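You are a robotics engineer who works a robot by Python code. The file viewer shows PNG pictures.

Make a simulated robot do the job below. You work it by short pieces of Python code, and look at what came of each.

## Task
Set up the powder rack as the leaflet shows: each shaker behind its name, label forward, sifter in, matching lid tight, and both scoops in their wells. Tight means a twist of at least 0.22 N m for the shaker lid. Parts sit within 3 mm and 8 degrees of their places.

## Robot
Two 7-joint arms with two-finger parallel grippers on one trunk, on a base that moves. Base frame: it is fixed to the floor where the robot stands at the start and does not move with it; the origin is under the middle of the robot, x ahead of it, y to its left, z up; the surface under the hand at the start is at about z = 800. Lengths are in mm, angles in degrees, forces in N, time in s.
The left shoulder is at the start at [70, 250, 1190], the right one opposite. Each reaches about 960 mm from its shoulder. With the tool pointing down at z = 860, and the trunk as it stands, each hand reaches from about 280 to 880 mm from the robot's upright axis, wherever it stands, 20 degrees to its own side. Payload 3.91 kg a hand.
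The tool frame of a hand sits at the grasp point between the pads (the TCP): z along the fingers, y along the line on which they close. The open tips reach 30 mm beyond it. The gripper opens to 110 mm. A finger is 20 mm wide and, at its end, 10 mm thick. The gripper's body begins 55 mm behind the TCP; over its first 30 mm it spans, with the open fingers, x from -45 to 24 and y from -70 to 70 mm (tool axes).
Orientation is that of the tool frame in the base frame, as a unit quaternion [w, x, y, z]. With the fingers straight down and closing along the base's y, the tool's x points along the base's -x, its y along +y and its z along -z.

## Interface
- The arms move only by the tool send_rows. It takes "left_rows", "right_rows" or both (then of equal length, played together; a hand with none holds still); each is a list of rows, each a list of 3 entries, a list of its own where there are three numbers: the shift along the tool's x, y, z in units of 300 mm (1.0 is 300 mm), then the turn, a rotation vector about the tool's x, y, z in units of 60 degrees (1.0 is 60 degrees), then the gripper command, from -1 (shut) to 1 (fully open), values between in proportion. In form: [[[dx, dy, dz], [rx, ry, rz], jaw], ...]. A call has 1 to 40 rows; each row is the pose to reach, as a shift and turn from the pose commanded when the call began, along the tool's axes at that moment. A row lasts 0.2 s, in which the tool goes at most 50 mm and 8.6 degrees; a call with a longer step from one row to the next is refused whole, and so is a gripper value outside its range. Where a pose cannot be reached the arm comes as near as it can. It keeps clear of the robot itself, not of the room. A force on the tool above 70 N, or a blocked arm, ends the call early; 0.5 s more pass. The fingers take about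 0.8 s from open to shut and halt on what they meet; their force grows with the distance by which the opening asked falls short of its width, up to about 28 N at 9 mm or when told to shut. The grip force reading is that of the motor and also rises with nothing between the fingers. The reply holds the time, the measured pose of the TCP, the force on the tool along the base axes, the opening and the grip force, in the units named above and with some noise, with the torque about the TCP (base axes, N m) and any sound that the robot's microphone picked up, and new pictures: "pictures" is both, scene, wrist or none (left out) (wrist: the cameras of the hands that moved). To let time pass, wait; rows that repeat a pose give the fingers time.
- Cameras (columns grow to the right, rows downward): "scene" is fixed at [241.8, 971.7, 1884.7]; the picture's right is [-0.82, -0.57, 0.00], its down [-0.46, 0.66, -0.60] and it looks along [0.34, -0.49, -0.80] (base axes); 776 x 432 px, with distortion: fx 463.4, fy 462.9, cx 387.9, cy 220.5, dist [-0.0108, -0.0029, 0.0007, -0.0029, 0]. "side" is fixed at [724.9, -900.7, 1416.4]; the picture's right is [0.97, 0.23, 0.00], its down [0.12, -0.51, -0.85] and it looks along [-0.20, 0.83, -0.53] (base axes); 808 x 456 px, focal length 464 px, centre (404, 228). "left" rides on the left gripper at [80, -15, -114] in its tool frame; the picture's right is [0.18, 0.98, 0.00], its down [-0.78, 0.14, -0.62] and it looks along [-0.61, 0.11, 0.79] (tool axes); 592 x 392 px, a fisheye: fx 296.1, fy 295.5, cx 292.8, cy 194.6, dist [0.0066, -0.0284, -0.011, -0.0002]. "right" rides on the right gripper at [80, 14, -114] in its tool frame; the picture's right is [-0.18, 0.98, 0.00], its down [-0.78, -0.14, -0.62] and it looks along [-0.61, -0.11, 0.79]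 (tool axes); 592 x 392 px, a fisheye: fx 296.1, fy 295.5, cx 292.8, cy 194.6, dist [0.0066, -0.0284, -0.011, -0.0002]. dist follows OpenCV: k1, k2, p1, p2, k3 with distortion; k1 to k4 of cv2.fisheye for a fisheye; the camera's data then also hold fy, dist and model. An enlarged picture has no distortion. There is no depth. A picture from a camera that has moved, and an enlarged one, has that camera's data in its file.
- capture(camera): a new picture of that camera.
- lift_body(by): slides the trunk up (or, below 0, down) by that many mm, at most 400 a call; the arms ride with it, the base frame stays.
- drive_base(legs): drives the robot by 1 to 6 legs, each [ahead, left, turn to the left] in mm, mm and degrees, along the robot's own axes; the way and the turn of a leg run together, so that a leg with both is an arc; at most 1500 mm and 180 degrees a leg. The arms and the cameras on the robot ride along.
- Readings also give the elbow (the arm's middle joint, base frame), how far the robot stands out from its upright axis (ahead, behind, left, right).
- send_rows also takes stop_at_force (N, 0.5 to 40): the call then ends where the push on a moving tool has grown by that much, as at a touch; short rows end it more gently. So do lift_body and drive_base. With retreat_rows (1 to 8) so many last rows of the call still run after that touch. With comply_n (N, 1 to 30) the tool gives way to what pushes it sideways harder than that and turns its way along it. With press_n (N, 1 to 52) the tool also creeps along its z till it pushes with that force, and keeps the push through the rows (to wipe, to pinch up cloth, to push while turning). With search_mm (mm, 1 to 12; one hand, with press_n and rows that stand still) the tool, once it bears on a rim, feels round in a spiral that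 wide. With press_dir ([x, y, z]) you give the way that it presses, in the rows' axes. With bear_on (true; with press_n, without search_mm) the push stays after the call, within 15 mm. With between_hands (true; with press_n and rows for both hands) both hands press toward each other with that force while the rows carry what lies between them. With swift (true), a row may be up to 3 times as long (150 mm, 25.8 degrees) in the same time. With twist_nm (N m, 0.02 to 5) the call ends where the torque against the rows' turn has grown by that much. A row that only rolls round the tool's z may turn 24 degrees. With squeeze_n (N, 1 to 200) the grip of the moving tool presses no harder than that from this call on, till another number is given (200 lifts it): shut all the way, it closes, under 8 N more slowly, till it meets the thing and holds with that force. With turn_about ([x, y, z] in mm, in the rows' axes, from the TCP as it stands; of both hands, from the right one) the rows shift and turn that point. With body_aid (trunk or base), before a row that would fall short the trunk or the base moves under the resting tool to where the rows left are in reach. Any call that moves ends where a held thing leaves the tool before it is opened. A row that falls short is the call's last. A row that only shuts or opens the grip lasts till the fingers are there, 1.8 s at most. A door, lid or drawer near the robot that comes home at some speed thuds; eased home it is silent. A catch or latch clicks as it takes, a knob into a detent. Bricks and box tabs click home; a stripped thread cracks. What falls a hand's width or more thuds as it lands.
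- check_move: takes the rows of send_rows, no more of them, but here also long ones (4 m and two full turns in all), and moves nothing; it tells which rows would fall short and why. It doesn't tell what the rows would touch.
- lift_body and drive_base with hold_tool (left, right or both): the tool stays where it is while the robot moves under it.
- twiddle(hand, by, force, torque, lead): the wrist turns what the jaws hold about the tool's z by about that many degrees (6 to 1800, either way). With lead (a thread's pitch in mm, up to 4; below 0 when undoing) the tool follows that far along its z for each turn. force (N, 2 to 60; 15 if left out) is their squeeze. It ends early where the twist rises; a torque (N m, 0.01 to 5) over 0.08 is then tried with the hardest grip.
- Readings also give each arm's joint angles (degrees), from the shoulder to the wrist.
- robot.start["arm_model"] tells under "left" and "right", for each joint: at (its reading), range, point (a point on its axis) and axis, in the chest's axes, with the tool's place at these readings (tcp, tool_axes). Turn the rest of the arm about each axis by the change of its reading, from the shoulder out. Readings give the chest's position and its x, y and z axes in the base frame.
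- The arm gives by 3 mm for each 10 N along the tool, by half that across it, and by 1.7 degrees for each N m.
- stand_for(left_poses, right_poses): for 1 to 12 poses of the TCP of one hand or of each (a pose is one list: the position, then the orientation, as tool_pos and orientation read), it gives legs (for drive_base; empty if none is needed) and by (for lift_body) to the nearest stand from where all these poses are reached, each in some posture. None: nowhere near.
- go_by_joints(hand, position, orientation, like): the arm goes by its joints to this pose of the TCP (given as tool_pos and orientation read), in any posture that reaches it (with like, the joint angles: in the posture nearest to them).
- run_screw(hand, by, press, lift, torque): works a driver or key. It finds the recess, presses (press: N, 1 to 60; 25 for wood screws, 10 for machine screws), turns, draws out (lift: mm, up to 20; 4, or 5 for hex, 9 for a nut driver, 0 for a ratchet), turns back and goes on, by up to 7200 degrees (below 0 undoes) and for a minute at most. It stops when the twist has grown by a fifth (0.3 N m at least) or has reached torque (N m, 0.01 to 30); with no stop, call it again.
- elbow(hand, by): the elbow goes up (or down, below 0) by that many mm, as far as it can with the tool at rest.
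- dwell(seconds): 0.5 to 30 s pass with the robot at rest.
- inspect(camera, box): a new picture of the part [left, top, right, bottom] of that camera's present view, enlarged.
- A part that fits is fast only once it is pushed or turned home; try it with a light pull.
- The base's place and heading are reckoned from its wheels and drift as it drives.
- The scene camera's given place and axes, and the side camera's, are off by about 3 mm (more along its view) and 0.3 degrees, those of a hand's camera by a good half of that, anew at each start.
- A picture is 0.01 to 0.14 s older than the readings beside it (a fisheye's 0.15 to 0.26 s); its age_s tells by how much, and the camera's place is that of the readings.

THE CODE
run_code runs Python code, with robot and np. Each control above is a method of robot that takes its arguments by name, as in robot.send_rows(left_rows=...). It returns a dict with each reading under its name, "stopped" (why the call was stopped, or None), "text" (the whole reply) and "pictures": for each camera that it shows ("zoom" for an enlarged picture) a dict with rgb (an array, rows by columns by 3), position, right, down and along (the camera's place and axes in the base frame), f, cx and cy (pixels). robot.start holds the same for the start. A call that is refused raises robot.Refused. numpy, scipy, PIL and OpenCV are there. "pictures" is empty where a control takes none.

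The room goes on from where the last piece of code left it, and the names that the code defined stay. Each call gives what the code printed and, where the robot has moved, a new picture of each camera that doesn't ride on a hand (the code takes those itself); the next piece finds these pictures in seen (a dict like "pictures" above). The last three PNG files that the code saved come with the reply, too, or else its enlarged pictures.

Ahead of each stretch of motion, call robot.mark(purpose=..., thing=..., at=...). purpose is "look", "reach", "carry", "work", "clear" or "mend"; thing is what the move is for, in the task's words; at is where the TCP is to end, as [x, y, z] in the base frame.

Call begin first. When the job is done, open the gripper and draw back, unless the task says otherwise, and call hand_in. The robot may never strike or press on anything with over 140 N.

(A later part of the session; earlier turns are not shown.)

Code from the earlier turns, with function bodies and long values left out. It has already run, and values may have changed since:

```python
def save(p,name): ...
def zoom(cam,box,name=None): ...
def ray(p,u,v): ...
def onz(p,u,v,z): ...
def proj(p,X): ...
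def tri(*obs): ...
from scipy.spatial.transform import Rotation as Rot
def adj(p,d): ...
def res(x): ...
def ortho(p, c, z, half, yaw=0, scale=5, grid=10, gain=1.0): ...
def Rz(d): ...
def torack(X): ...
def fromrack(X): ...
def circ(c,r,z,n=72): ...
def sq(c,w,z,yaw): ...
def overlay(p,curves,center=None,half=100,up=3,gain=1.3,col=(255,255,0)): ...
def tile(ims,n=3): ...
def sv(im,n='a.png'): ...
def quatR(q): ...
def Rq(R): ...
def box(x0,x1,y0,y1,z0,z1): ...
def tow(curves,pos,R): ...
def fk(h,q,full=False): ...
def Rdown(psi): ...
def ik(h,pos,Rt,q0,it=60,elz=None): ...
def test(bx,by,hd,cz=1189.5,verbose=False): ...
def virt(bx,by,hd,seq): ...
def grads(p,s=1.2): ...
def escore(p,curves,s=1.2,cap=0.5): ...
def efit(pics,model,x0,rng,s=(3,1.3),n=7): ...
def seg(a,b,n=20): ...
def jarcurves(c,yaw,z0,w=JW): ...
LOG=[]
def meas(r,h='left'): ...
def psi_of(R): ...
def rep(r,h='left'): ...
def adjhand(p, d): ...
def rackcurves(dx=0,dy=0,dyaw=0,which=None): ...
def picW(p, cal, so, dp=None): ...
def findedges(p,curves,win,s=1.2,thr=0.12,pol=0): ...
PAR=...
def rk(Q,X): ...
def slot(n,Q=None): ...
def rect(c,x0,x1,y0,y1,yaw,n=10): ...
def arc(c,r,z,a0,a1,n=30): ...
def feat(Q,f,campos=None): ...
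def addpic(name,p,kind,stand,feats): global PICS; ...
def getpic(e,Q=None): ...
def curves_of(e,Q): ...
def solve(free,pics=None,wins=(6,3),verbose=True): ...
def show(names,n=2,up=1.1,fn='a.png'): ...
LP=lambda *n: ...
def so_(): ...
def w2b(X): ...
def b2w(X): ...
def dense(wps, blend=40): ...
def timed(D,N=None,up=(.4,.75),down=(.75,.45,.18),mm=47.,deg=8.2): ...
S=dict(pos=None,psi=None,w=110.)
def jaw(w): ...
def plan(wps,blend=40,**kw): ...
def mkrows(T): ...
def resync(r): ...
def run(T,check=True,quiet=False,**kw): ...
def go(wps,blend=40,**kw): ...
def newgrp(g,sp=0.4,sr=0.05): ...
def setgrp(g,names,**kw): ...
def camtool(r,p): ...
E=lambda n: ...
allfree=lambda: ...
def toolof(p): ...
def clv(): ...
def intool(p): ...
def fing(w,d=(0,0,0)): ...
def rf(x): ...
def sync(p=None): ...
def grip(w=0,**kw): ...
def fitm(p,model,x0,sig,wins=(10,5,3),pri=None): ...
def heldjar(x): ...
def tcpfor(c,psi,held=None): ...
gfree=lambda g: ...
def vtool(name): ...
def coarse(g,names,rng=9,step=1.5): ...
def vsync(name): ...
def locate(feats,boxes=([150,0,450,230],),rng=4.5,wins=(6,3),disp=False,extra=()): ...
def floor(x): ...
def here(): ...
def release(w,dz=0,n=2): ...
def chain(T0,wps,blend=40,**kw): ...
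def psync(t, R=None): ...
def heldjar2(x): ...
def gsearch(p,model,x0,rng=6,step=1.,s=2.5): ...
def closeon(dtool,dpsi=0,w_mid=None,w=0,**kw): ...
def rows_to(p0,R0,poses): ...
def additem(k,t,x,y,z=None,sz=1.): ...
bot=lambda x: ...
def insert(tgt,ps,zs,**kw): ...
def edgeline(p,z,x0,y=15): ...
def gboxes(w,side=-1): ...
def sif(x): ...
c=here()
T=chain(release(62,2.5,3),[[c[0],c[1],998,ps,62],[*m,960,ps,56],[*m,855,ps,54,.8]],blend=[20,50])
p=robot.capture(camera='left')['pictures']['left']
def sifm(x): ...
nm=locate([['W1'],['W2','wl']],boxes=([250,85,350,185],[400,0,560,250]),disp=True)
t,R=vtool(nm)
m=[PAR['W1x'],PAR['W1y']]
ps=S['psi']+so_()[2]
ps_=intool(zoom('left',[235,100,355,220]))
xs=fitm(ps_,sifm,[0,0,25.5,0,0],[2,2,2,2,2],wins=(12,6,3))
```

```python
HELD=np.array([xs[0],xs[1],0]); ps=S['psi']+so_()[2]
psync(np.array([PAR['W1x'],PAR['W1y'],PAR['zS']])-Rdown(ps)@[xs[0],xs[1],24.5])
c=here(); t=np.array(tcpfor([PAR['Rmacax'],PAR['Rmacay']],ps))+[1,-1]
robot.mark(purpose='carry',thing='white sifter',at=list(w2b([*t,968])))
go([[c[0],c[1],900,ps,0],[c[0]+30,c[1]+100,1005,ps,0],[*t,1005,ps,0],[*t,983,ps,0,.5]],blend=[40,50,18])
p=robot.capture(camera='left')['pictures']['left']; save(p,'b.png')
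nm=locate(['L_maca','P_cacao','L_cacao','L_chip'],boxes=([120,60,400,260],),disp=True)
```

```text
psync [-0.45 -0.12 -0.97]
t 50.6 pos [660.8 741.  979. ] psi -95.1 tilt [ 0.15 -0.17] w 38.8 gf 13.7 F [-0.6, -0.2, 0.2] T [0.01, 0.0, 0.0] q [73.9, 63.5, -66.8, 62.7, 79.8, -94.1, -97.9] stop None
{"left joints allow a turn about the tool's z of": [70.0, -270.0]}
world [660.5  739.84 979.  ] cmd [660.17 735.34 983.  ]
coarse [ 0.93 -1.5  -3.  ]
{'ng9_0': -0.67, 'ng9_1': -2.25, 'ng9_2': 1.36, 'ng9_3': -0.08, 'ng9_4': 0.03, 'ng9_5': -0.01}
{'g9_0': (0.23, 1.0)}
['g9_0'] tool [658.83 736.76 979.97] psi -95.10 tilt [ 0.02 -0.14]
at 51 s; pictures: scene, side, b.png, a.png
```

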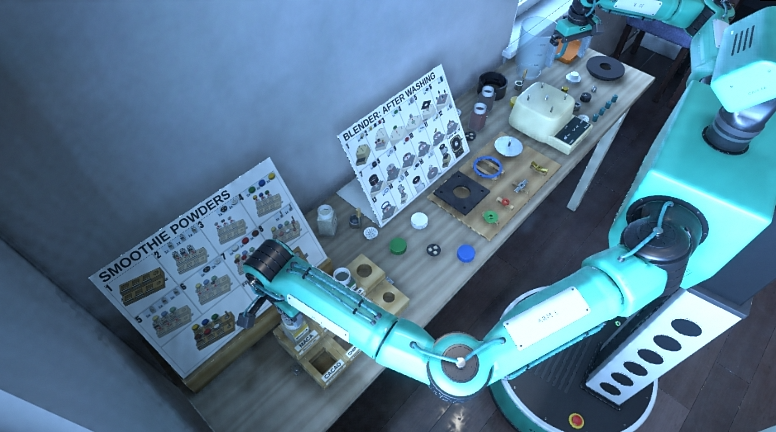

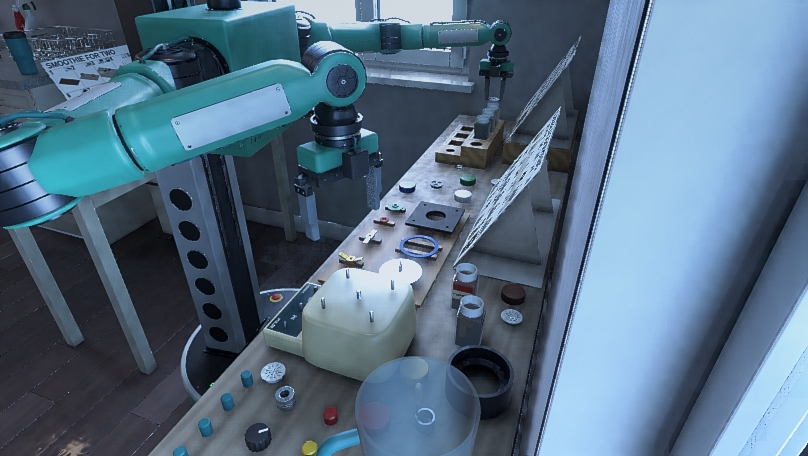

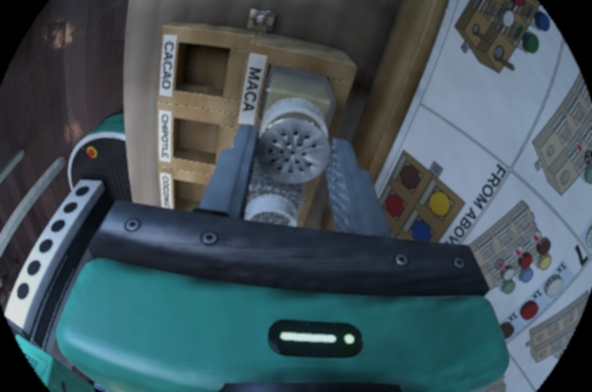

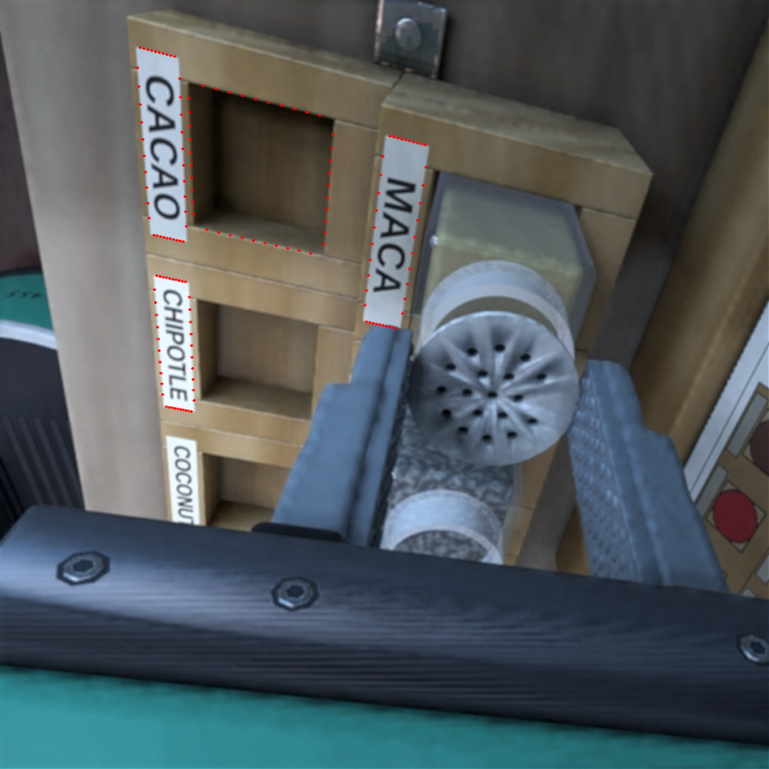

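```python
t,R=vtool(nm); psync(t,R)
zz=zoom('left',[235,85,355,205]); ps_=intool(zz); xs=fitm(ps_,sifm,xs,[2,2,2,2,2],wins=(6,3))
rim=R.T@(np.array([PAR['Rmacax'],PAR['Rmacay'],PAR['Rmacaz']])-t); print('rim in tool',rim)
sv(overlay(ps_,sifm(xs)+[circ(rim,19.95,rim[2]),circ(rim,17.1,rim[2])],up=1.3,col=(255,0,0)),'b.png')
assert np.hypot(*(rim[:2]-xs[:2]))<1.5
HELD=np.array([xs[0],xs[1],0]); tg_=tcpfor([PAR['Rmacax'],PAR['Rmacay']],ps)
r=insert(tg_,ps,[977,974,971.5,969.5,968,966.5],stop_at_force=5)
ps_=intool(zoom('left',[235,85,355,205],'a.png')); x2=fitm(ps_,sifm,xs,[2,2,2,2,2],wins=(6,3))
```

```text
psync [-1.35  1.42 -3.03]
rot err [-0.14 -0.02  0.39]
fit [ 0.4   0.05 23.91  0.54  0.05] med 0.24 ok 0.89
rim in tool [ 0.19  0.41 40.75]
t 52.0 pos [661.3 738.2 967.8] psi -95.1 tilt [ 0.15 -0.17] w 38.8 gf 13.5 F [-0.2, 0.7, 1.7] T [0.03, 0.05, -0.01] q [72.8, 63.1, -66.8, 62.3, 79.8, -93.0, -97.9] stop None
{"left joints allow a turn about the tool's z of": [70.0, -270.0]}
world [661.   737.04 967.8 ] cmd [659.18 736.41 966.5 ]
fit [ 0.42  0.06 23.86  0.57  0.23] med 0.28 ok 0.73
at 52 s; pictures: scene, side, b.png, a.png
```

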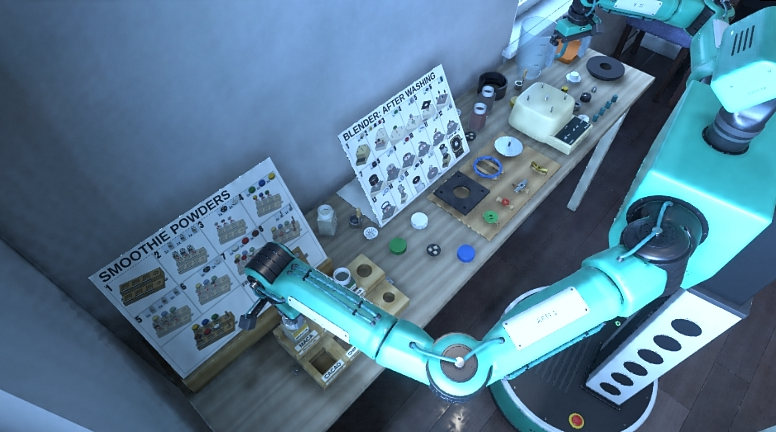

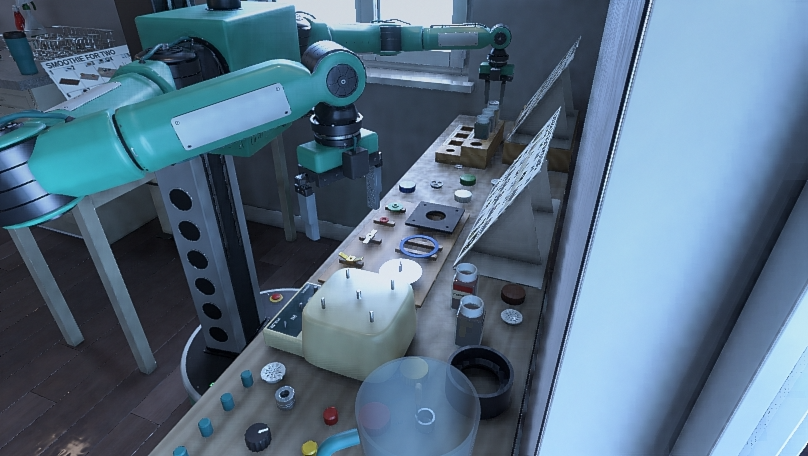

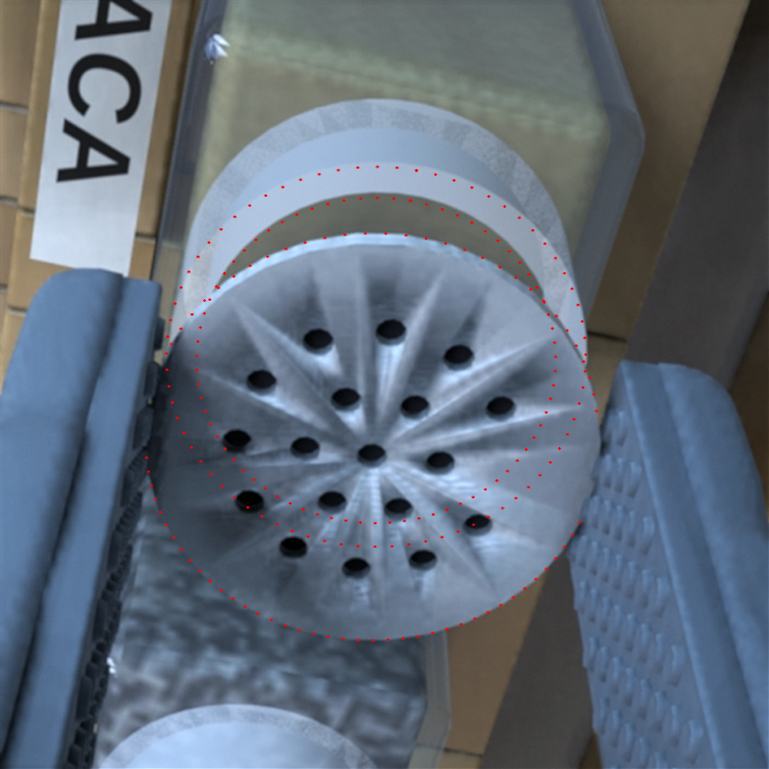

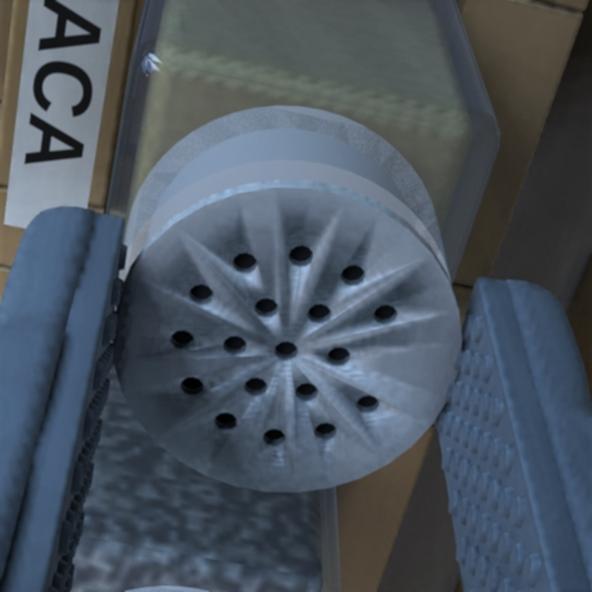

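```python
robot.mark(purpose='clear',thing='white sifter',at=list(w2b(here()+[0,0,2])))
r=run(release(50,1.5,1),check=False)
nm=locate(['L_maca','P_cacao','L_cacao','L_chip'],boxes=([120,60,400,260],),rng=3)
t,R=vtool(nm)
ps_=intool(zoom('left',[235,85,355,205],'a.png')); x2=fitm(ps_,sifm,[.5,.3,28,0,0],[2,2,3,2,2],wins=(14,8,4,3))
print('sifter top',t+R@x2[:3],'rim',PAR['Rmacax'],PAR['Rmacay'],PAR['Rmacaz'])
rim=R.T@(np.array([PAR['Rmacax'],PAR['Rmacay'],PAR['Rmacaz']])-t)
sv(overlay(ps_,sifm(x2)+[circ(rim,19.95,rim[2])],up=1.3,col=(255,0,0)),'b.png')
zoom('side',[470,80,520,125],'c.png')
```

```text
t 52.8 pos [661.4 738.2 968.2] psi -95.1 tilt [ 0.07 -0.25] w 50.0 gf 0.0 F [0.2, 0.1, 0.4] T [0.02, 0.0, -0.02] q [72.9, 63.1, -66.8, 62.3, 79.7, -93.1, -97.9] stop None
{"left joints allow a turn about the tool's z of": [70.0, -270.0]}
world [661.1  737.04 968.2 ] cmd [659.18 736.41 968.  ]
coarse [ 0.86  0.   -3.  ]
{'ng10_0': 0.21, 'ng10_1': -2.21, 'ng10_2': -0.39, 'ng10_3': -0.03, 'ng10_4': -0.02, 'ng10_5': 0.0}
{'g10_0': (0.24, 0.95)}
['g10_0'] tool [660.35 736.26 968.81] psi -95.09 tilt [ 0.03 -0.21]
fit [ 0.06 -1.02 28.39  0.26  1.89] med 0.23 ok 0.93
sifter top [659.36 736.31 940.42] rim 659.2688897786827 736.8071626872513 939.2165258891526
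at 53 s; pictures: scene, side, a.png, b.png, c.png
```

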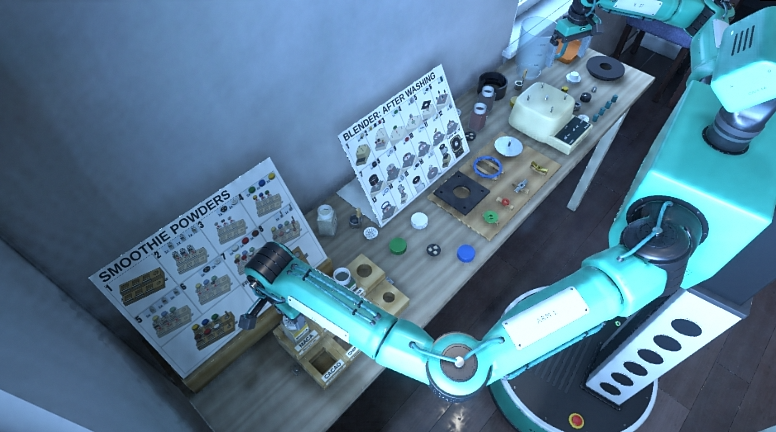

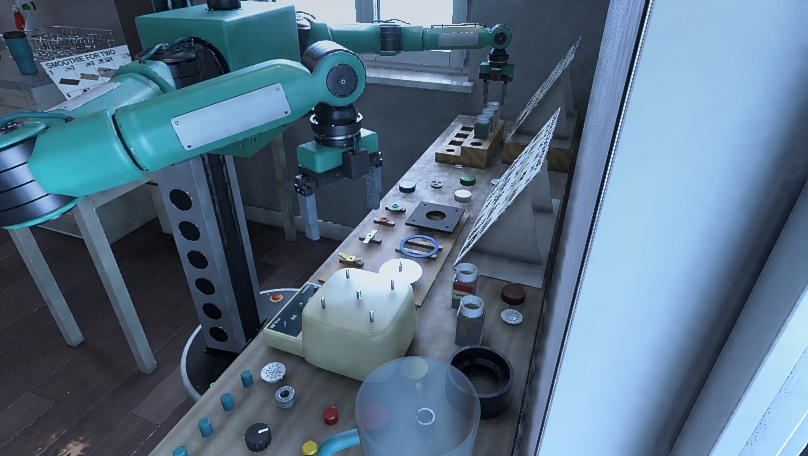

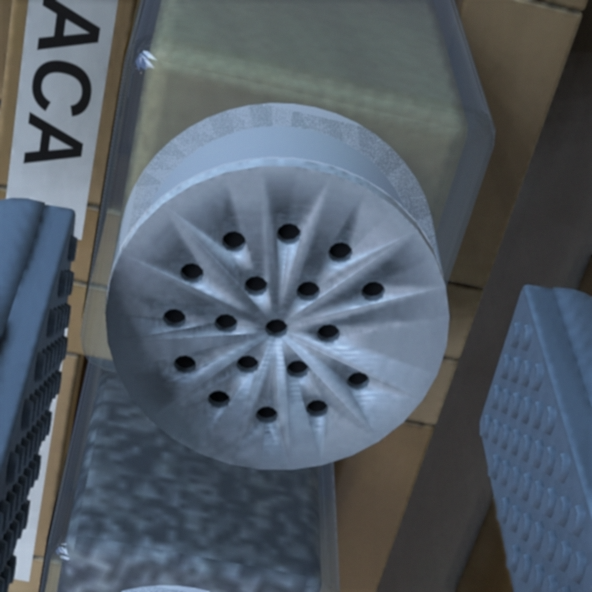

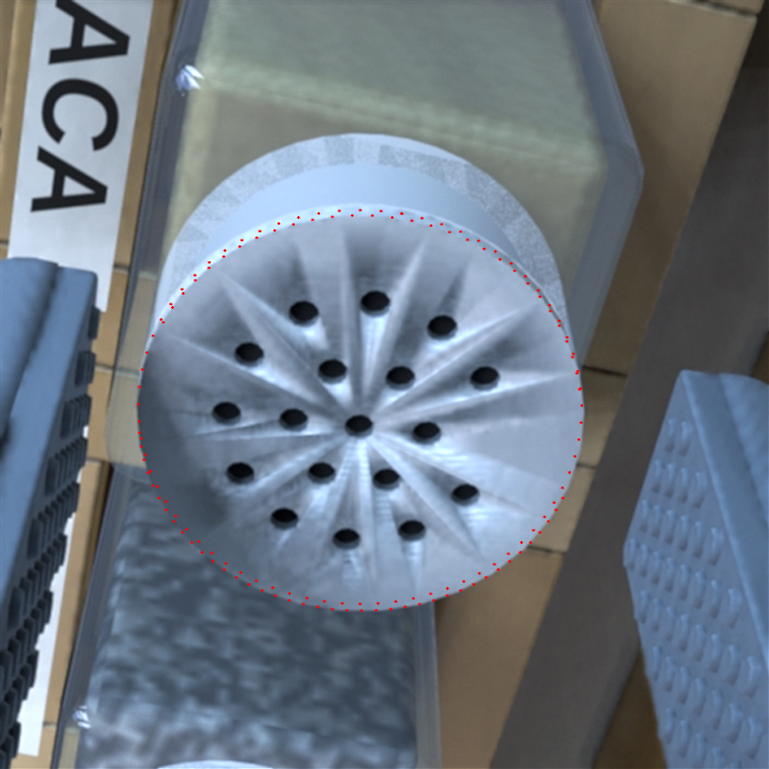

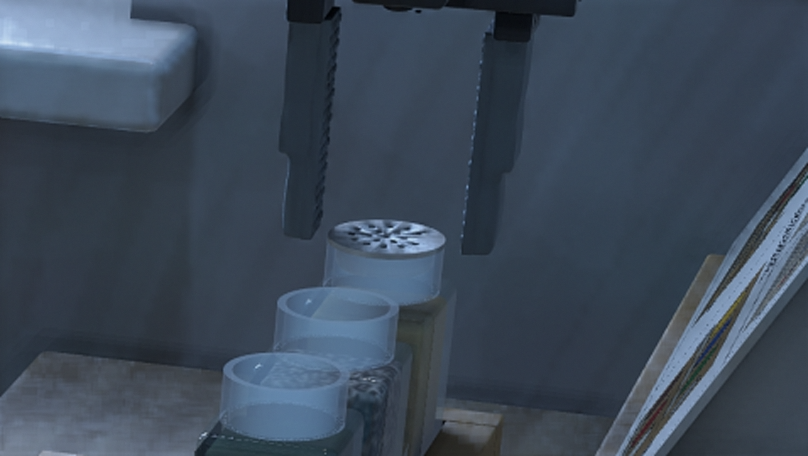

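```python
timed.__defaults__=(None,(.4,.75),(.75,.45,.2,.05),47.,8.2)
def see_disc(name,model,ztop,zoombox=(235,85,355,205),x_extra=(0,0),rng=4.5,fn='a.png'):
    zz=zoom('left',list(zoombox)); p=intool(zz); t,R=toolof(zz); t=b2w(t); R=Rz(so_()[2])@R
    x0=np.r_[R.T@(np.array([PAR[name+'x'],PAR[name+'y'],ztop])-t),x_extra]; print('expect',x0[:3])
    x0=gsearch(p,model,x0,rng,.75)
    x=fitm(p,model,x0,[2,2,1.5]+[.2]*len(x_extra),wins=(9,5,3))
    sv(overlay(p,model(x),up=1.1,col=(255,0,0)),fn)
    return x
psync(t,R)
c=here(); ps=S['psi']+so_()[2]; m=np.array([PAR['K1x'],PAR['K1y']])+[-1,1]
robot.mark(purpose='reach',thing='black sifter',at=list(w2b([*m,837])))
go([[c[0],c[1],1000,ps,54],[c[0]-80,c[1]-190,1000,ps,54],[*m,930,ps,54],[*m,839,ps,54,.8]],blend=[20,80,50])
xs=see_disc('K1',sifm,PAR['zS'])
```

```text
psync [ 1.18 -0.15  0.81]
rot err [-0.21 -0.03  0.4 ]
t 56.9 pos [536.5 331.4 838.7] psi -95.1 tilt [-0.25 -0.07] w 54.1 gf 0.0 F [-0.3, 0.2, 0.2] T [-0.01, 0.01, 0.02] q [58.9, 49.6, -76.8, 112.1, 67.6, -87.1, -34.5] stop None
{"left joints allow a turn about the tool's z of": [140.0, -220.0]}
world [536.28 330.22 838.7 ] cmd [533.15 330.52 839.  ]
expect [-0.36 -1.4  27.73]
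fit [-0.64  0.3  31.27  0.03  0.15] med 0.79 ok 0.86
at 57 s; pictures: scene, side, a.png
```

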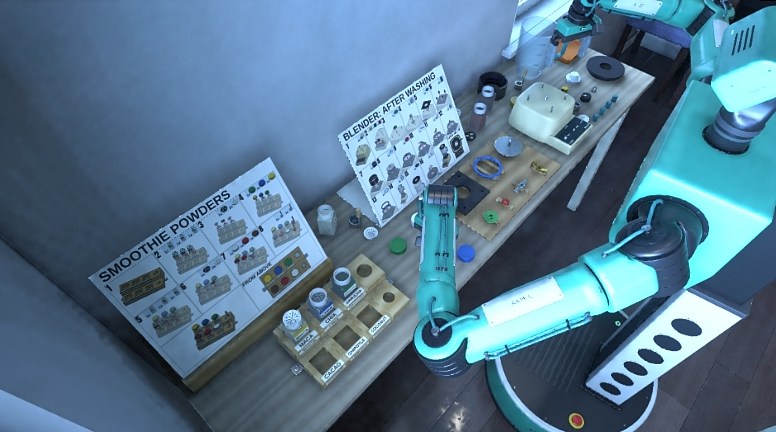

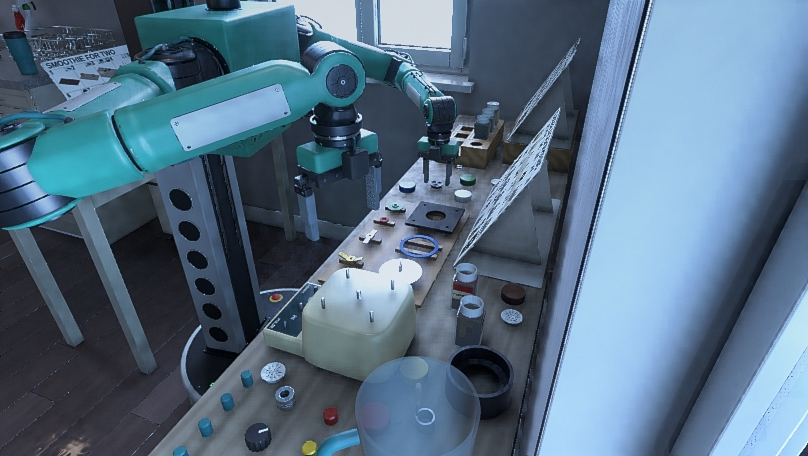

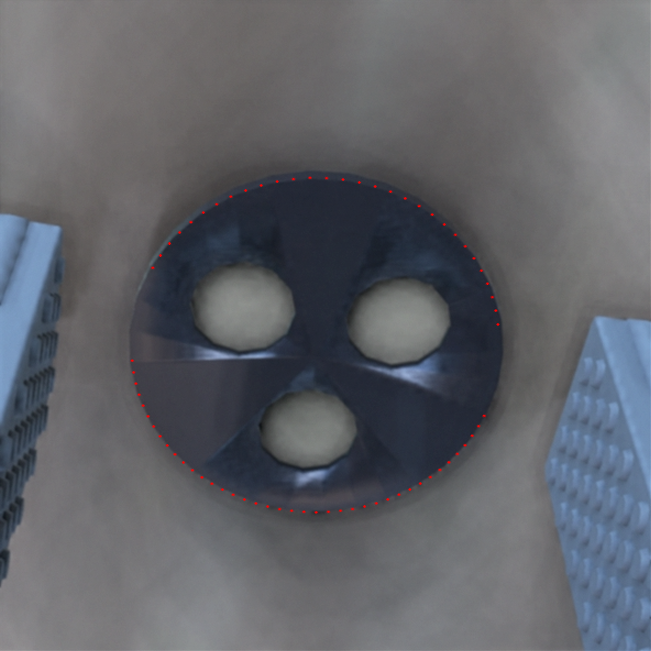

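```python
def sift(x):
    R=Rot.from_rotvec(np.radians([x[3],x[4],0])).as_matrix()
    return [C@R.T+x[:3] for C in [arc([0,0],19.88,0,92,268,60),arc([0,0],19.88,0.3,72,88,8),arc([0,0],19.88,0.3,-88,-72,8)]]
def sifboth(x):
    R=Rot.from_rotvec(np.radians([x[3],x[4],0])).as_matrix()
    return sift(x)+[C@R.T+x[:3] for C in [arc([0,0],19.88,2.0,-45,45,20),arc([0,0],19.88,0,-45,45,20)]]
def fitsif(p,x0,st=.2,sz=1.2):
    x=fitm(p,sift,x0,[2,2,sz,st,st],wins=(9,5,3),pri=x0)
    return fitm(p,sifboth,x,[2,2,sz,st,st],wins=(3,2),pri=x0)
def see_sif(name,fn='a.png'):
    zz=zoom('left',[235,85,355,205]); p=intool(zz); t,R=toolof(zz); t=b2w(t); R=Rz(so_()[2])@R
    x0=np.r_[R.T@(np.array([PAR[name+'x'],PAR[name+'y'],PAR['zS']])-t),0,0]; print('expect',x0[:3])
    x=fitsif(p,gsearch(p,sift,x0,4.5,.75)); sv(overlay(p,sifboth(x),up=1.1,col=(255,0,0)),fn); return x
xs=see_sif('K1')
```

```text
expect [-0.36 -1.4  27.73]
fit [ 0.82  0.06 29.48  0.02  0.01] med 0.25 ok 0.87
fit [ 0.71  0.07 29.6  -0.01  0.05] med 0.25 ok 0.86
at 57 s; pictures: a.png
```

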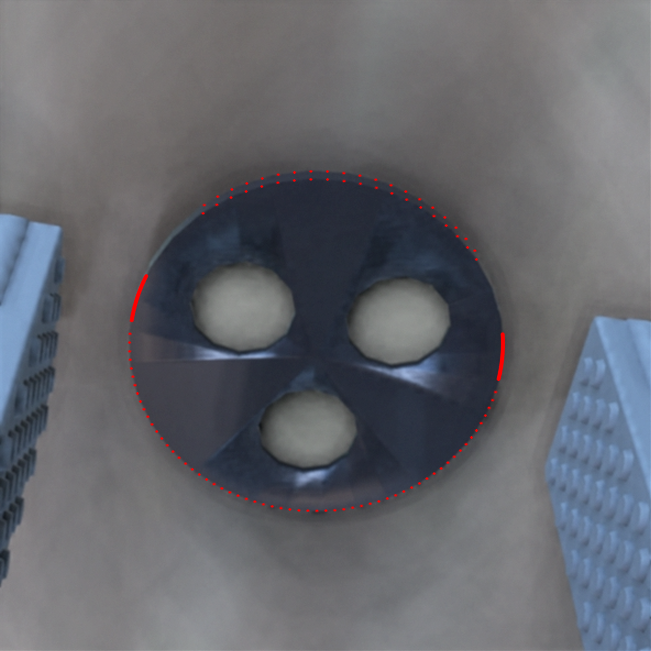

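```python
ps=S['psi']+so_()[2]
psync(np.array([PAR['K1x'],PAR['K1y'],PAR['zS']])-Rdown(ps)@[xs[0],xs[1],28.8])
closeon([0.3,0,3.4],0,47)
p_=intool(zoom('left',[235,85,355,205])); xs=fitsif(p_,gsearch(p_,sift,np.array([0,0,25.5,0,0]),3,.75),st=1); sv(overlay(p_,sifboth(xs),up=1.1,col=(255,0,0)),'b.png')
assert 37<LOG[-1]['left_width']<41 and xs[2]<27.5
HELD=np.array([xs[0],xs[1],0])
c=here(); t=np.array(tcpfor([PAR['Rchiax'],PAR['Rchiay']],ps))+[1,-1]
robot.mark(purpose='carry',thing='black sifter',at=list(w2b([*t,968])))
go([[c[0],c[1],900,ps,0],[c[0]+45,c[1]+130,1005,ps,0],[*t,1005,ps,0],[*t,984,ps,0,.5]],blend=[40,50,18])
nm=locate(['L_maca','L_chia','P_cacao','L_cacao','L_chip','P_chip'],boxes=([120,0,400,220],),disp=True)
```

```text
psync [ 0.87 -1.7   0.98]
t 58.3 pos [536.1 332.8 835.8] psi -95.1 tilt [-0.01 -0.32] w 38.7 gf 13.3 F [-0.6, -0.1, -0.7] T [0.03, -0.01, -0.02] q [58.5, 49.7, -76.8, 112.0, 67.4, -86.6, -34.7] stop None
{"left joints allow a turn about the tool's z of": [140.0, -220.0]}
world [535.88 331.62 835.8 ] cmd [534.05 329.12 836.58]
fit [-0.65  0.1  25.54 -0.34  0.08] med 0.26 ok 0.75
fit [-0.54  0.07 25.49 -0.6  -0.25] med 0.30 ok 0.77
t 62.2 pos [651.1 665.4 982.9] psi -95.1 tilt [-0.01 -0.32] w 38.7 gf 13.4 F [0.5, 0.5, -0.9] T [0.0, 0.01, 0.02] q [71.2, 64.7, -65.6, 76.3, 80.9, -94.9, -85.7] stop None
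{"left joints allow a turn about the tool's z of": [80.0, -260.0]}
world [650.81 664.24 982.9 ] cmd [649.61 661.44 984.  ]
coarse [ 0.85  0.   -1.5 ]
{'ng11_0': -0.15, 'ng11_1': -0.87, 'ng11_2': -0.37, 'ng11_3': -0.03, 'ng11_4': 0.02, 'ng11_5': -0.02}
{'g11_0': (0.26, 0.92)}
['g11_0'] tool [648.89 662.79 982.8 ] psi -95.09 tilt [ 0.02 -0.46]
at 62 s; pictures: scene, side, b.png, a.png
```

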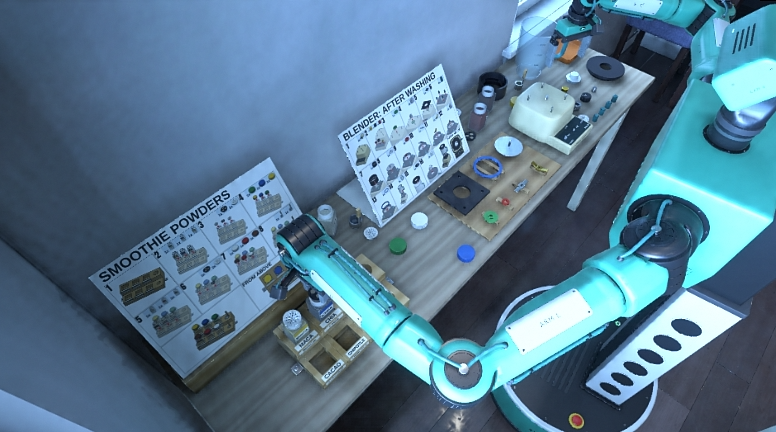

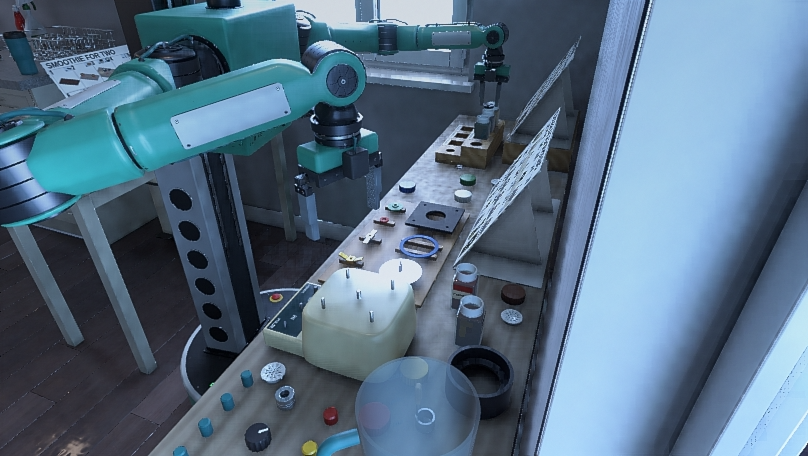

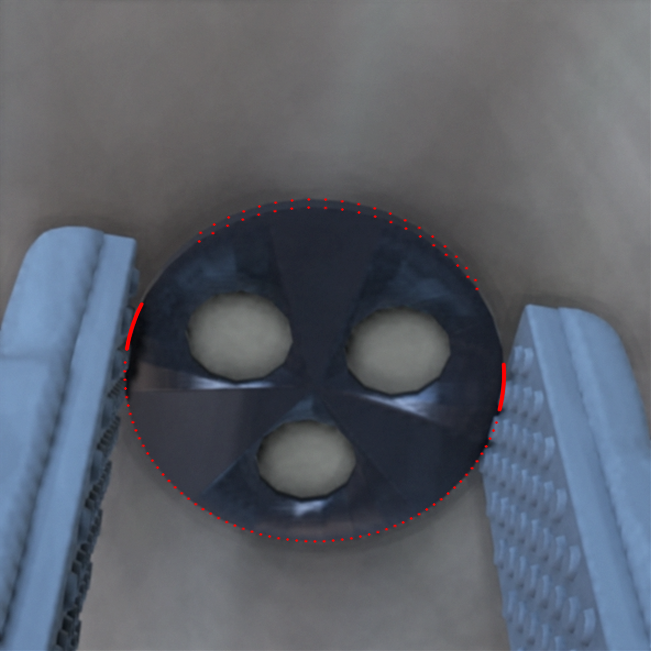

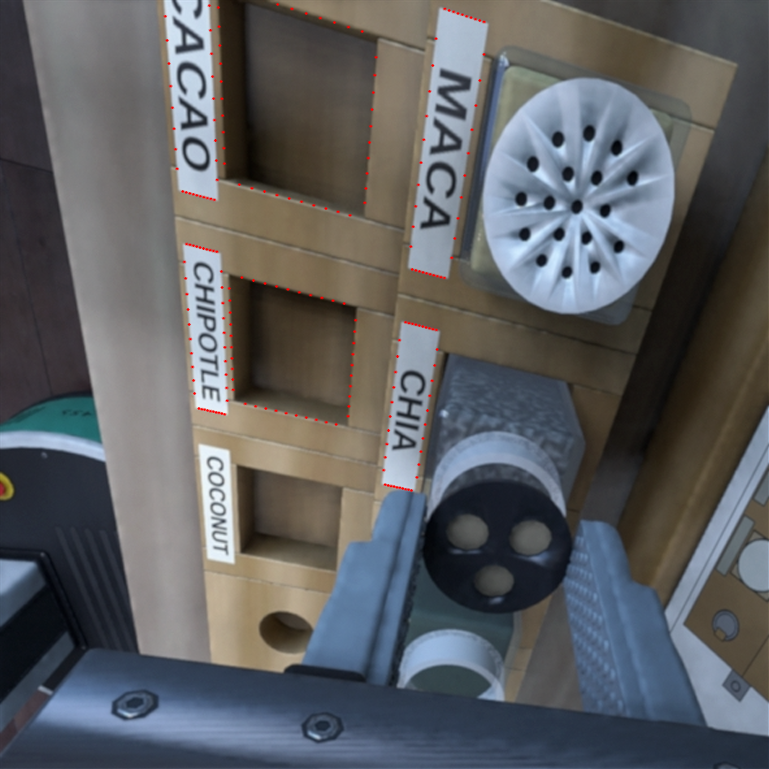

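```python
def neck_in_tool(p,name,t,R,a=50):
    rim=R.T@(np.array([PAR[name+'x'],PAR[name+'y'],PAR[name+'z']])-t)
    m=lambda x:[arc(x,19.95,x[2],-a-10,a+10,30),arc(x,17.13,x[2],-a+15,a-15,20),arc(x,19.95,x[2]+17.5,-a-10,a+10,30)]
    x=fitm(p,lambda x:m(x)[:2],rim,[1,.7,.2],wins=(8,4,3)); print('map rim',rim)
    return x,m(x)
t,R=vtool(nm); psync(t,R)
p_=intool(zoom('left',[235,85,355,205])); xs=fitsif(p_,xs,st=1,sz=.5)
rim,cs=neck_in_tool(p_,'Rchia',t,R)
sv(overlay(p_,sifboth(xs)+cs,up=1.1,col=(255,0,0)),'b.png')
def lower_on(rim,held,t,R,dzs,**kw):
    # bring the held centre over the rim (both seen in the tool frame), going down to the given heights
    d=R@rim-R@np.array([held[0],held[1],held[2]+8]); print('shift',d[:2]); assert np.hypot(*d[:2])<3
    c=here(); return insert(c[:2]+d[:2],S['psi']+so_()[2],dzs,**kw)
r=lower_on(rim,xs,t,R,[979,975,972,969.5,968,966.5],stop_at_force=5)
p_=intool(zoom('left',[235,85,355,205],'a.png')); x2=fitsif(p_,xs,st=2)
```

```text
psync [-0.73  1.35 -1.2 ]
rot err [-0.47 -0.02  0.4 ]
fit [-0.67  0.1  25.74 -0.52 -0.18] med 0.26 ok 0.93
fit [-0.63  0.07 25.72 -0.72 -0.27] med 0.25 ok 0.91
fit [-0.45 -0.2  44.02] med 0.24 ok 1.00
map rim [-0.56 -0.23 44.02]
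shift [-0.25  0.12]
t 63.7 pos [651.  664.9 968.7] psi -95.1 tilt [-0.02 -0.49] w 38.7 gf 13.4 F [0.8, 0.6, 1.4] T [0.02, 0.01, -0.02] q [69.8, 64.5, -65.8, 76.0, 80.6, -93.4, -85.8] stop None
{"left joints allow a turn about the tool's z of": [80.0, -260.0]}
world [650.71 663.74 968.7 ] cmd [648.64 662.92 966.5 ]
fit [-0.84  0.12 26.03 -0.56 -0.39] med 0.27 ok 0.96
fit [-0.79  0.09 26.01 -0.74 -0.53] med 0.25 ok 0.92
at 64 s; pictures: scene, side, b.png, a.png
```

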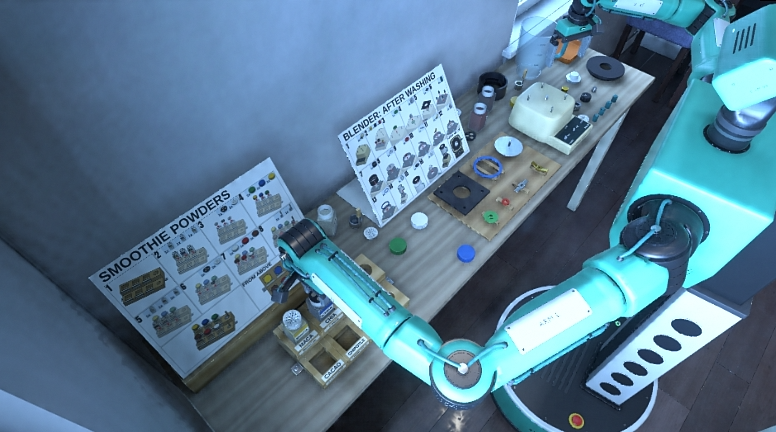

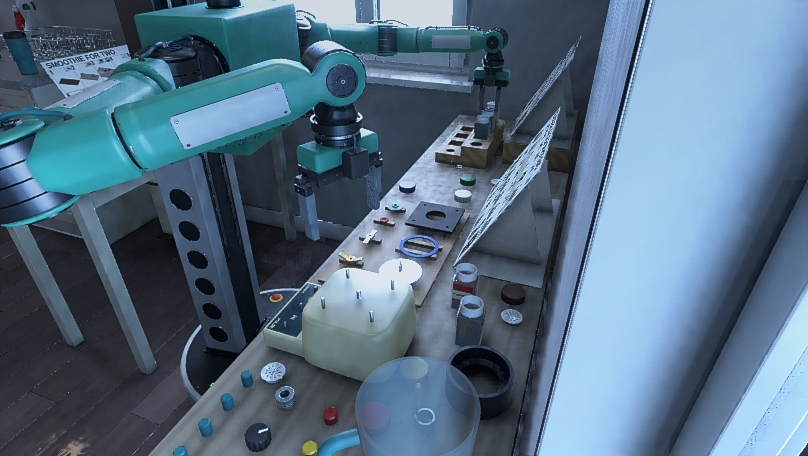

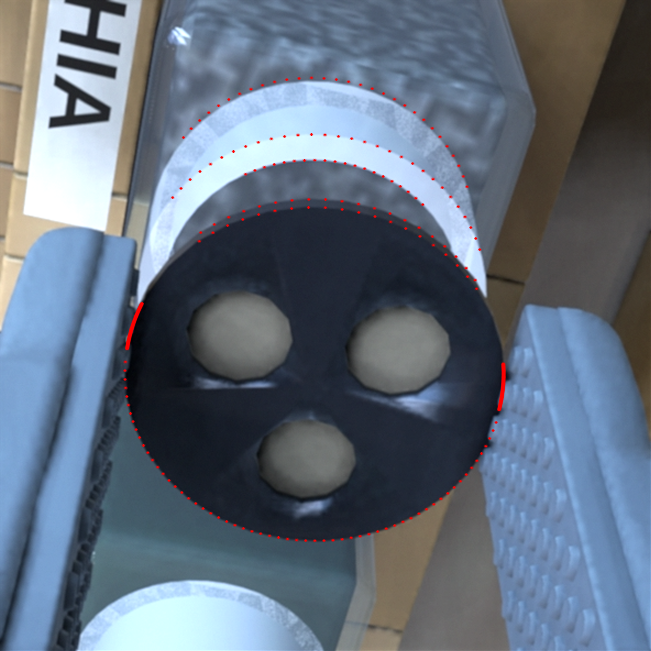

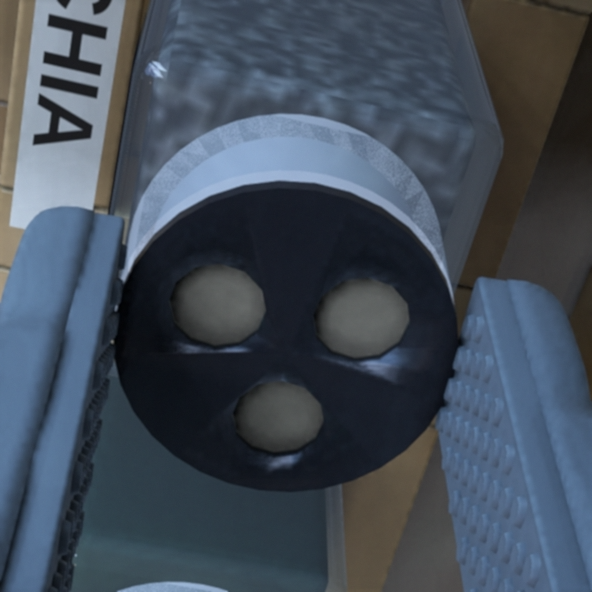

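```python
TZ=800.8
def quad(a,b,c,d,step=4):
    a,b,c,d=map(lambda v:np.array(v,float),(a,b,c,d)); n=int(np.linalg.norm(b-a)/step)+2; m=int(np.linalg.norm(d-a)/step)+2
    u,v=np.meshgrid(np.linspace(0,1,n),np.linspace(0,1,m)); u=u.reshape(-1,1); v=v.reshape(-1,1)
    return (1-v)*((1-u)*a+u*b)+v*((1-u)*d+u*c)
def cyl(c,r0,z0,z1,r1=None,step=3,top=True):
    r1=r0 if r1 is None else r1; out=[circ(c,r0+(r1-r0)*f,z0+(z1-z0)*f,int(2*np.pi*max(r0,r1)/step)+6) for f in np.linspace(0,1,int((z1-z0)/step)+2)]
    if top: out+=[circ(c,r,z1,int(2*np.pi*r/step)+6) for r in np.arange(0,r1,step)]
    return np.vstack(out)
def blk(c,hx,hy,z0,z1,yaw,hx1=None,hy1=None,step=4):
    f=lambda hx,hy,z:np.array([[hx,hy,0],[hx,-hy,0],[-hx,-hy,0],[-hx,hy,0]])@Rz(yaw).T+[c[0],c[1],z]
    a=f(hx,hy,z0); b=f(hx1 or hx,hy1 or hy,z1)
    return np.vstack([quad(*b,step=step)]+[quad(a[i],a[(i+1)%4],b[(i+1)%4],b[i],step) for i in range(4)])
OB={}
OB['blLeaf']=np.vstack([quad([697.5,347.5,803],[640.5,-68.5,803],[787,-88,1068],[844.5,328,1068],5),quad([697.5,347.5,804],[640.5,-68.5,804],[820,-94,804],[880,322,804],6)])
OB['smLeaf']=np.vstack([quad([717,545,875],[775,962,875],[929,941,1141],[871,523,1141],5),blk(np.array([712.5,543,0])+Rz(-8)@[95,210,0],95,210,TZ,874,-8,step=6)])
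OB['wall']=quad([848-.133*800,-800,800],[848+.133*1000,1000,800],[848+.133*1000,1000,1400],[848-.133*800,-800,1400],12)
OB['rack']=np.vstack([blk(rk(PAR,[41.8,145.2,0]),41.8,145.2,TZ,836.8,PAR['ryaw']),blk(rk(PAR,[125.4,145.2,0]),41.8,145.2,TZ,870.7,PAR['ryaw'])])
def jarcloud(c,yaw,z0,top=92): return np.vstack([blk(c,22.7,22.7,z0,z0+75,yaw,step=3),cyl(c,20,z0+75,z0+top)])
for k in('maca','chia','spir'): OB['R'+k]=jarcloud(slot(k),-8,847,94)
OB['Jcoco']=jarcloud([819.5,438.7],152,TZ); OB['Jchip']=jarcloud([677.3,-183.8],-100,TZ); OB['Jcacao']=jarcloud([697.4,-278.3],0,TZ)
OB['scoopL']=np.vstack([cyl([767.3,377],18.5,TZ,823),blk([752.6,379.8],6,6,823,886,-10,step=2)])
OB['scoopS']=np.vstack([cyl([655.7,-466.3],14.5,TZ,823),blk([643.4,-464.8],6,6,823,886,0,step=2)])
for k in('green','white','brown','blue','yellow','red'): OB[k]=cyl([PAR[k+'x'],PAR[k+'y']],23.7,TZ,819)
for k in('W2','W3','W4','K2'): OB[k]=cyl([PAR[k+'x'],PAR[k+'y']],20,808,811.2)
BC=np.array([512,-329,0.])
OB['blender']=np.vstack([blk(BC,82,82,TZ,903,-8,70,70),blk(BC+Rz(-8)@[-110,0,0],45,66,TZ,848,-8)]+[cyl(BC+Rz(-8)@[a,b,0],4,900,922,step=2) for a in(-44,44) for b in(-44,44)]+[cyl(BC,6,900,922)])
OB['collar']=cyl([724.5,-386],53,TZ,852); OB['jug']=np.vstack([cyl([662.5,-577],46,TZ,830,58,top=False),cyl([662.5,-578],58,830,992,69,top=False),blk([572,-568],25,10,860,975,-8)])
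def clear(pos,psi,w,skip=(),zcut=None):
    R=Rdown(psi); B=np.array(gboxes(w),float); out={}
    for k,Pc in OB.items():
        if k in skip: continue
        X=(Pc-pos)@R; X=X[np.linalg.norm(X-[0,0,-100],axis=1)<260]
        if not len(X): continue
        d=np.maximum(np.maximum(B[None,:,0::2]-X[:,None,:],X[:,None,:]-B[None,:,1::2]),0); d=np.linalg.norm(d,axis=2)
        i=np.unravel_index(d.argmin(),d.shape); out[k]=(round(float(d[i]),1),int(i[1]))
    return sorted(out.items(),key=lambda a:a[1][0])
def pathclear(T,skip=(),held=None):
    T=np.array(T); best={}
    for a,b in zip(T[:-1],T[1:]):
        for f in(.33,.66,1):
            t=a+(b-a)*f; w=t[4] if t[4]>0 else (held[0] if held else 40)
            res=clear(t[:3],t[3],w,skip)
            if held:
                for k,Pc in OB.items():
                    if k in skip: continue
                    X=Pc-t[:3]; d=np.hypot(np.maximum(np.hypot(X[:,0],X[:,1])-held[1],0),np.maximum(np.maximum(-held[2]-X[:,2],X[:,2]-30),0)).min(); res.append((k,(round(float(d),1),'held')))
            for k,v in res:
                if k not in best or v[0]<best[k][0]: best[k]=(*v,np.round(t[:4]).tolist())
    print('clearance',sorted([(k,v) for k,v in best.items() if v[0]<30],key=lambda a:a[1][0]))
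for psi in range(-80,-25,5): print(psi,clear(np.array([PAR['W2x'],PAR['W2y'],836.]),psi,50,['W2'])[:3])
```

```text
-80 [('scoopL', (0.0, 5)), ('blLeaf', (5.4, 7)), ('green', (24.9, 1))]
-75 [('scoopL', (0.0, 5)), ('blLeaf', (6.3, 7)), ('green', (24.2, 1))]
-70 [('scoopL', (0.0, 5)), ('blLeaf', (8.3, 7)), ('green', (24.2, 1))]
-65 [('scoopL', (0.0, 5)), ('blLeaf', (9.9, 7)), ('green', (24.6, 1))]
-60 [('scoopL', (2.4, 5)), ('blLeaf', (11.1, 7)), ('green', (25.6, 1))]
-55 [('scoopL', (5.0, 6)), ('blLeaf', (11.9, 7)), ('green', (27.2, 1))]
-50 [('scoopL', (5.0, 6)), ('blLeaf', (9.3, 0)), ('green', (29.1, 1))]
-45 [('scoopL', (5.0, 6)), ('blLeaf', (6.6, 0)), ('Jcoco', (31.1, 6))]
-40 [('blLeaf', (3.8, 0)), ('scoopL', (5.6, 6)), ('Jcoco', (29.8, 6))]
-35 [('blLeaf', (2.1, 0)), ('scoopL', (7.0, 6)), ('Jcoco', (30.0, 6))]
-30 [('blLeaf', (0.5, 0)), ('scoopL', (8.6, 6)), ('Jcoco', (31.8, 6))]
at 64 s; pictures: none, as the robot has not moved
```

```python
c=here(); ps=S['psi']+so_()[2]; m=np.array([PAR['W2x'],PAR['W2y']])+[0,1]
T=chain(release(50,2,2),[[c[0],c[1],1003,ps,52],[c[0]+25,c[1]-150,1003,-68,52],[*m,965,-50,52],[*m,843,-50,50,.7]],blend=[20,70,40])
pathclear(T[4:],skip=['W2'])
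robot.mark(purpose='reach',thing='white sifter',at=list(w2b([*m,837])))
r=run(T)
xs=see_sif('W2')
p=robot.capture(camera='left')['pictures']['left']; save(p,'b.png')
zoom('side',[470,95,520,140],'c.png')
```

```text
clearance [('scoopL', (9.1, 5, [710.0, 384.0, 847.0, -50.0])), ('blLeaf', (13.0, 0, [710.0, 384.0, 843.0, -50.0]))]
t 67.8 pos [713.  387.  843.6] psi -49.8 tilt [0. 0.] w 50.9 gf 0.1 F [0.3, 0.6, 0.3] T [0.05, 0.0, 0.01] q [64.5, 38.0, -71.2, 76.2, 70.1, -87.5, -14.6] stop None
{"left joints allow a turn about the tool's z of": [160.0, -240.0]}
world [712.77 385.85 843.6 ] cmd [709.58 383.56 843.  ]
expect [ 0.8  -5.09 32.19]
fit [ 2.   -2.92 32.91  0.01 -0.01] med 0.25 ok 1.00
fit [ 1.89 -2.91 33.03  0.01  0.03] med 0.25 ok 0.91
at 68 s; pictures: scene, side, a.png, b.png, c.png
```

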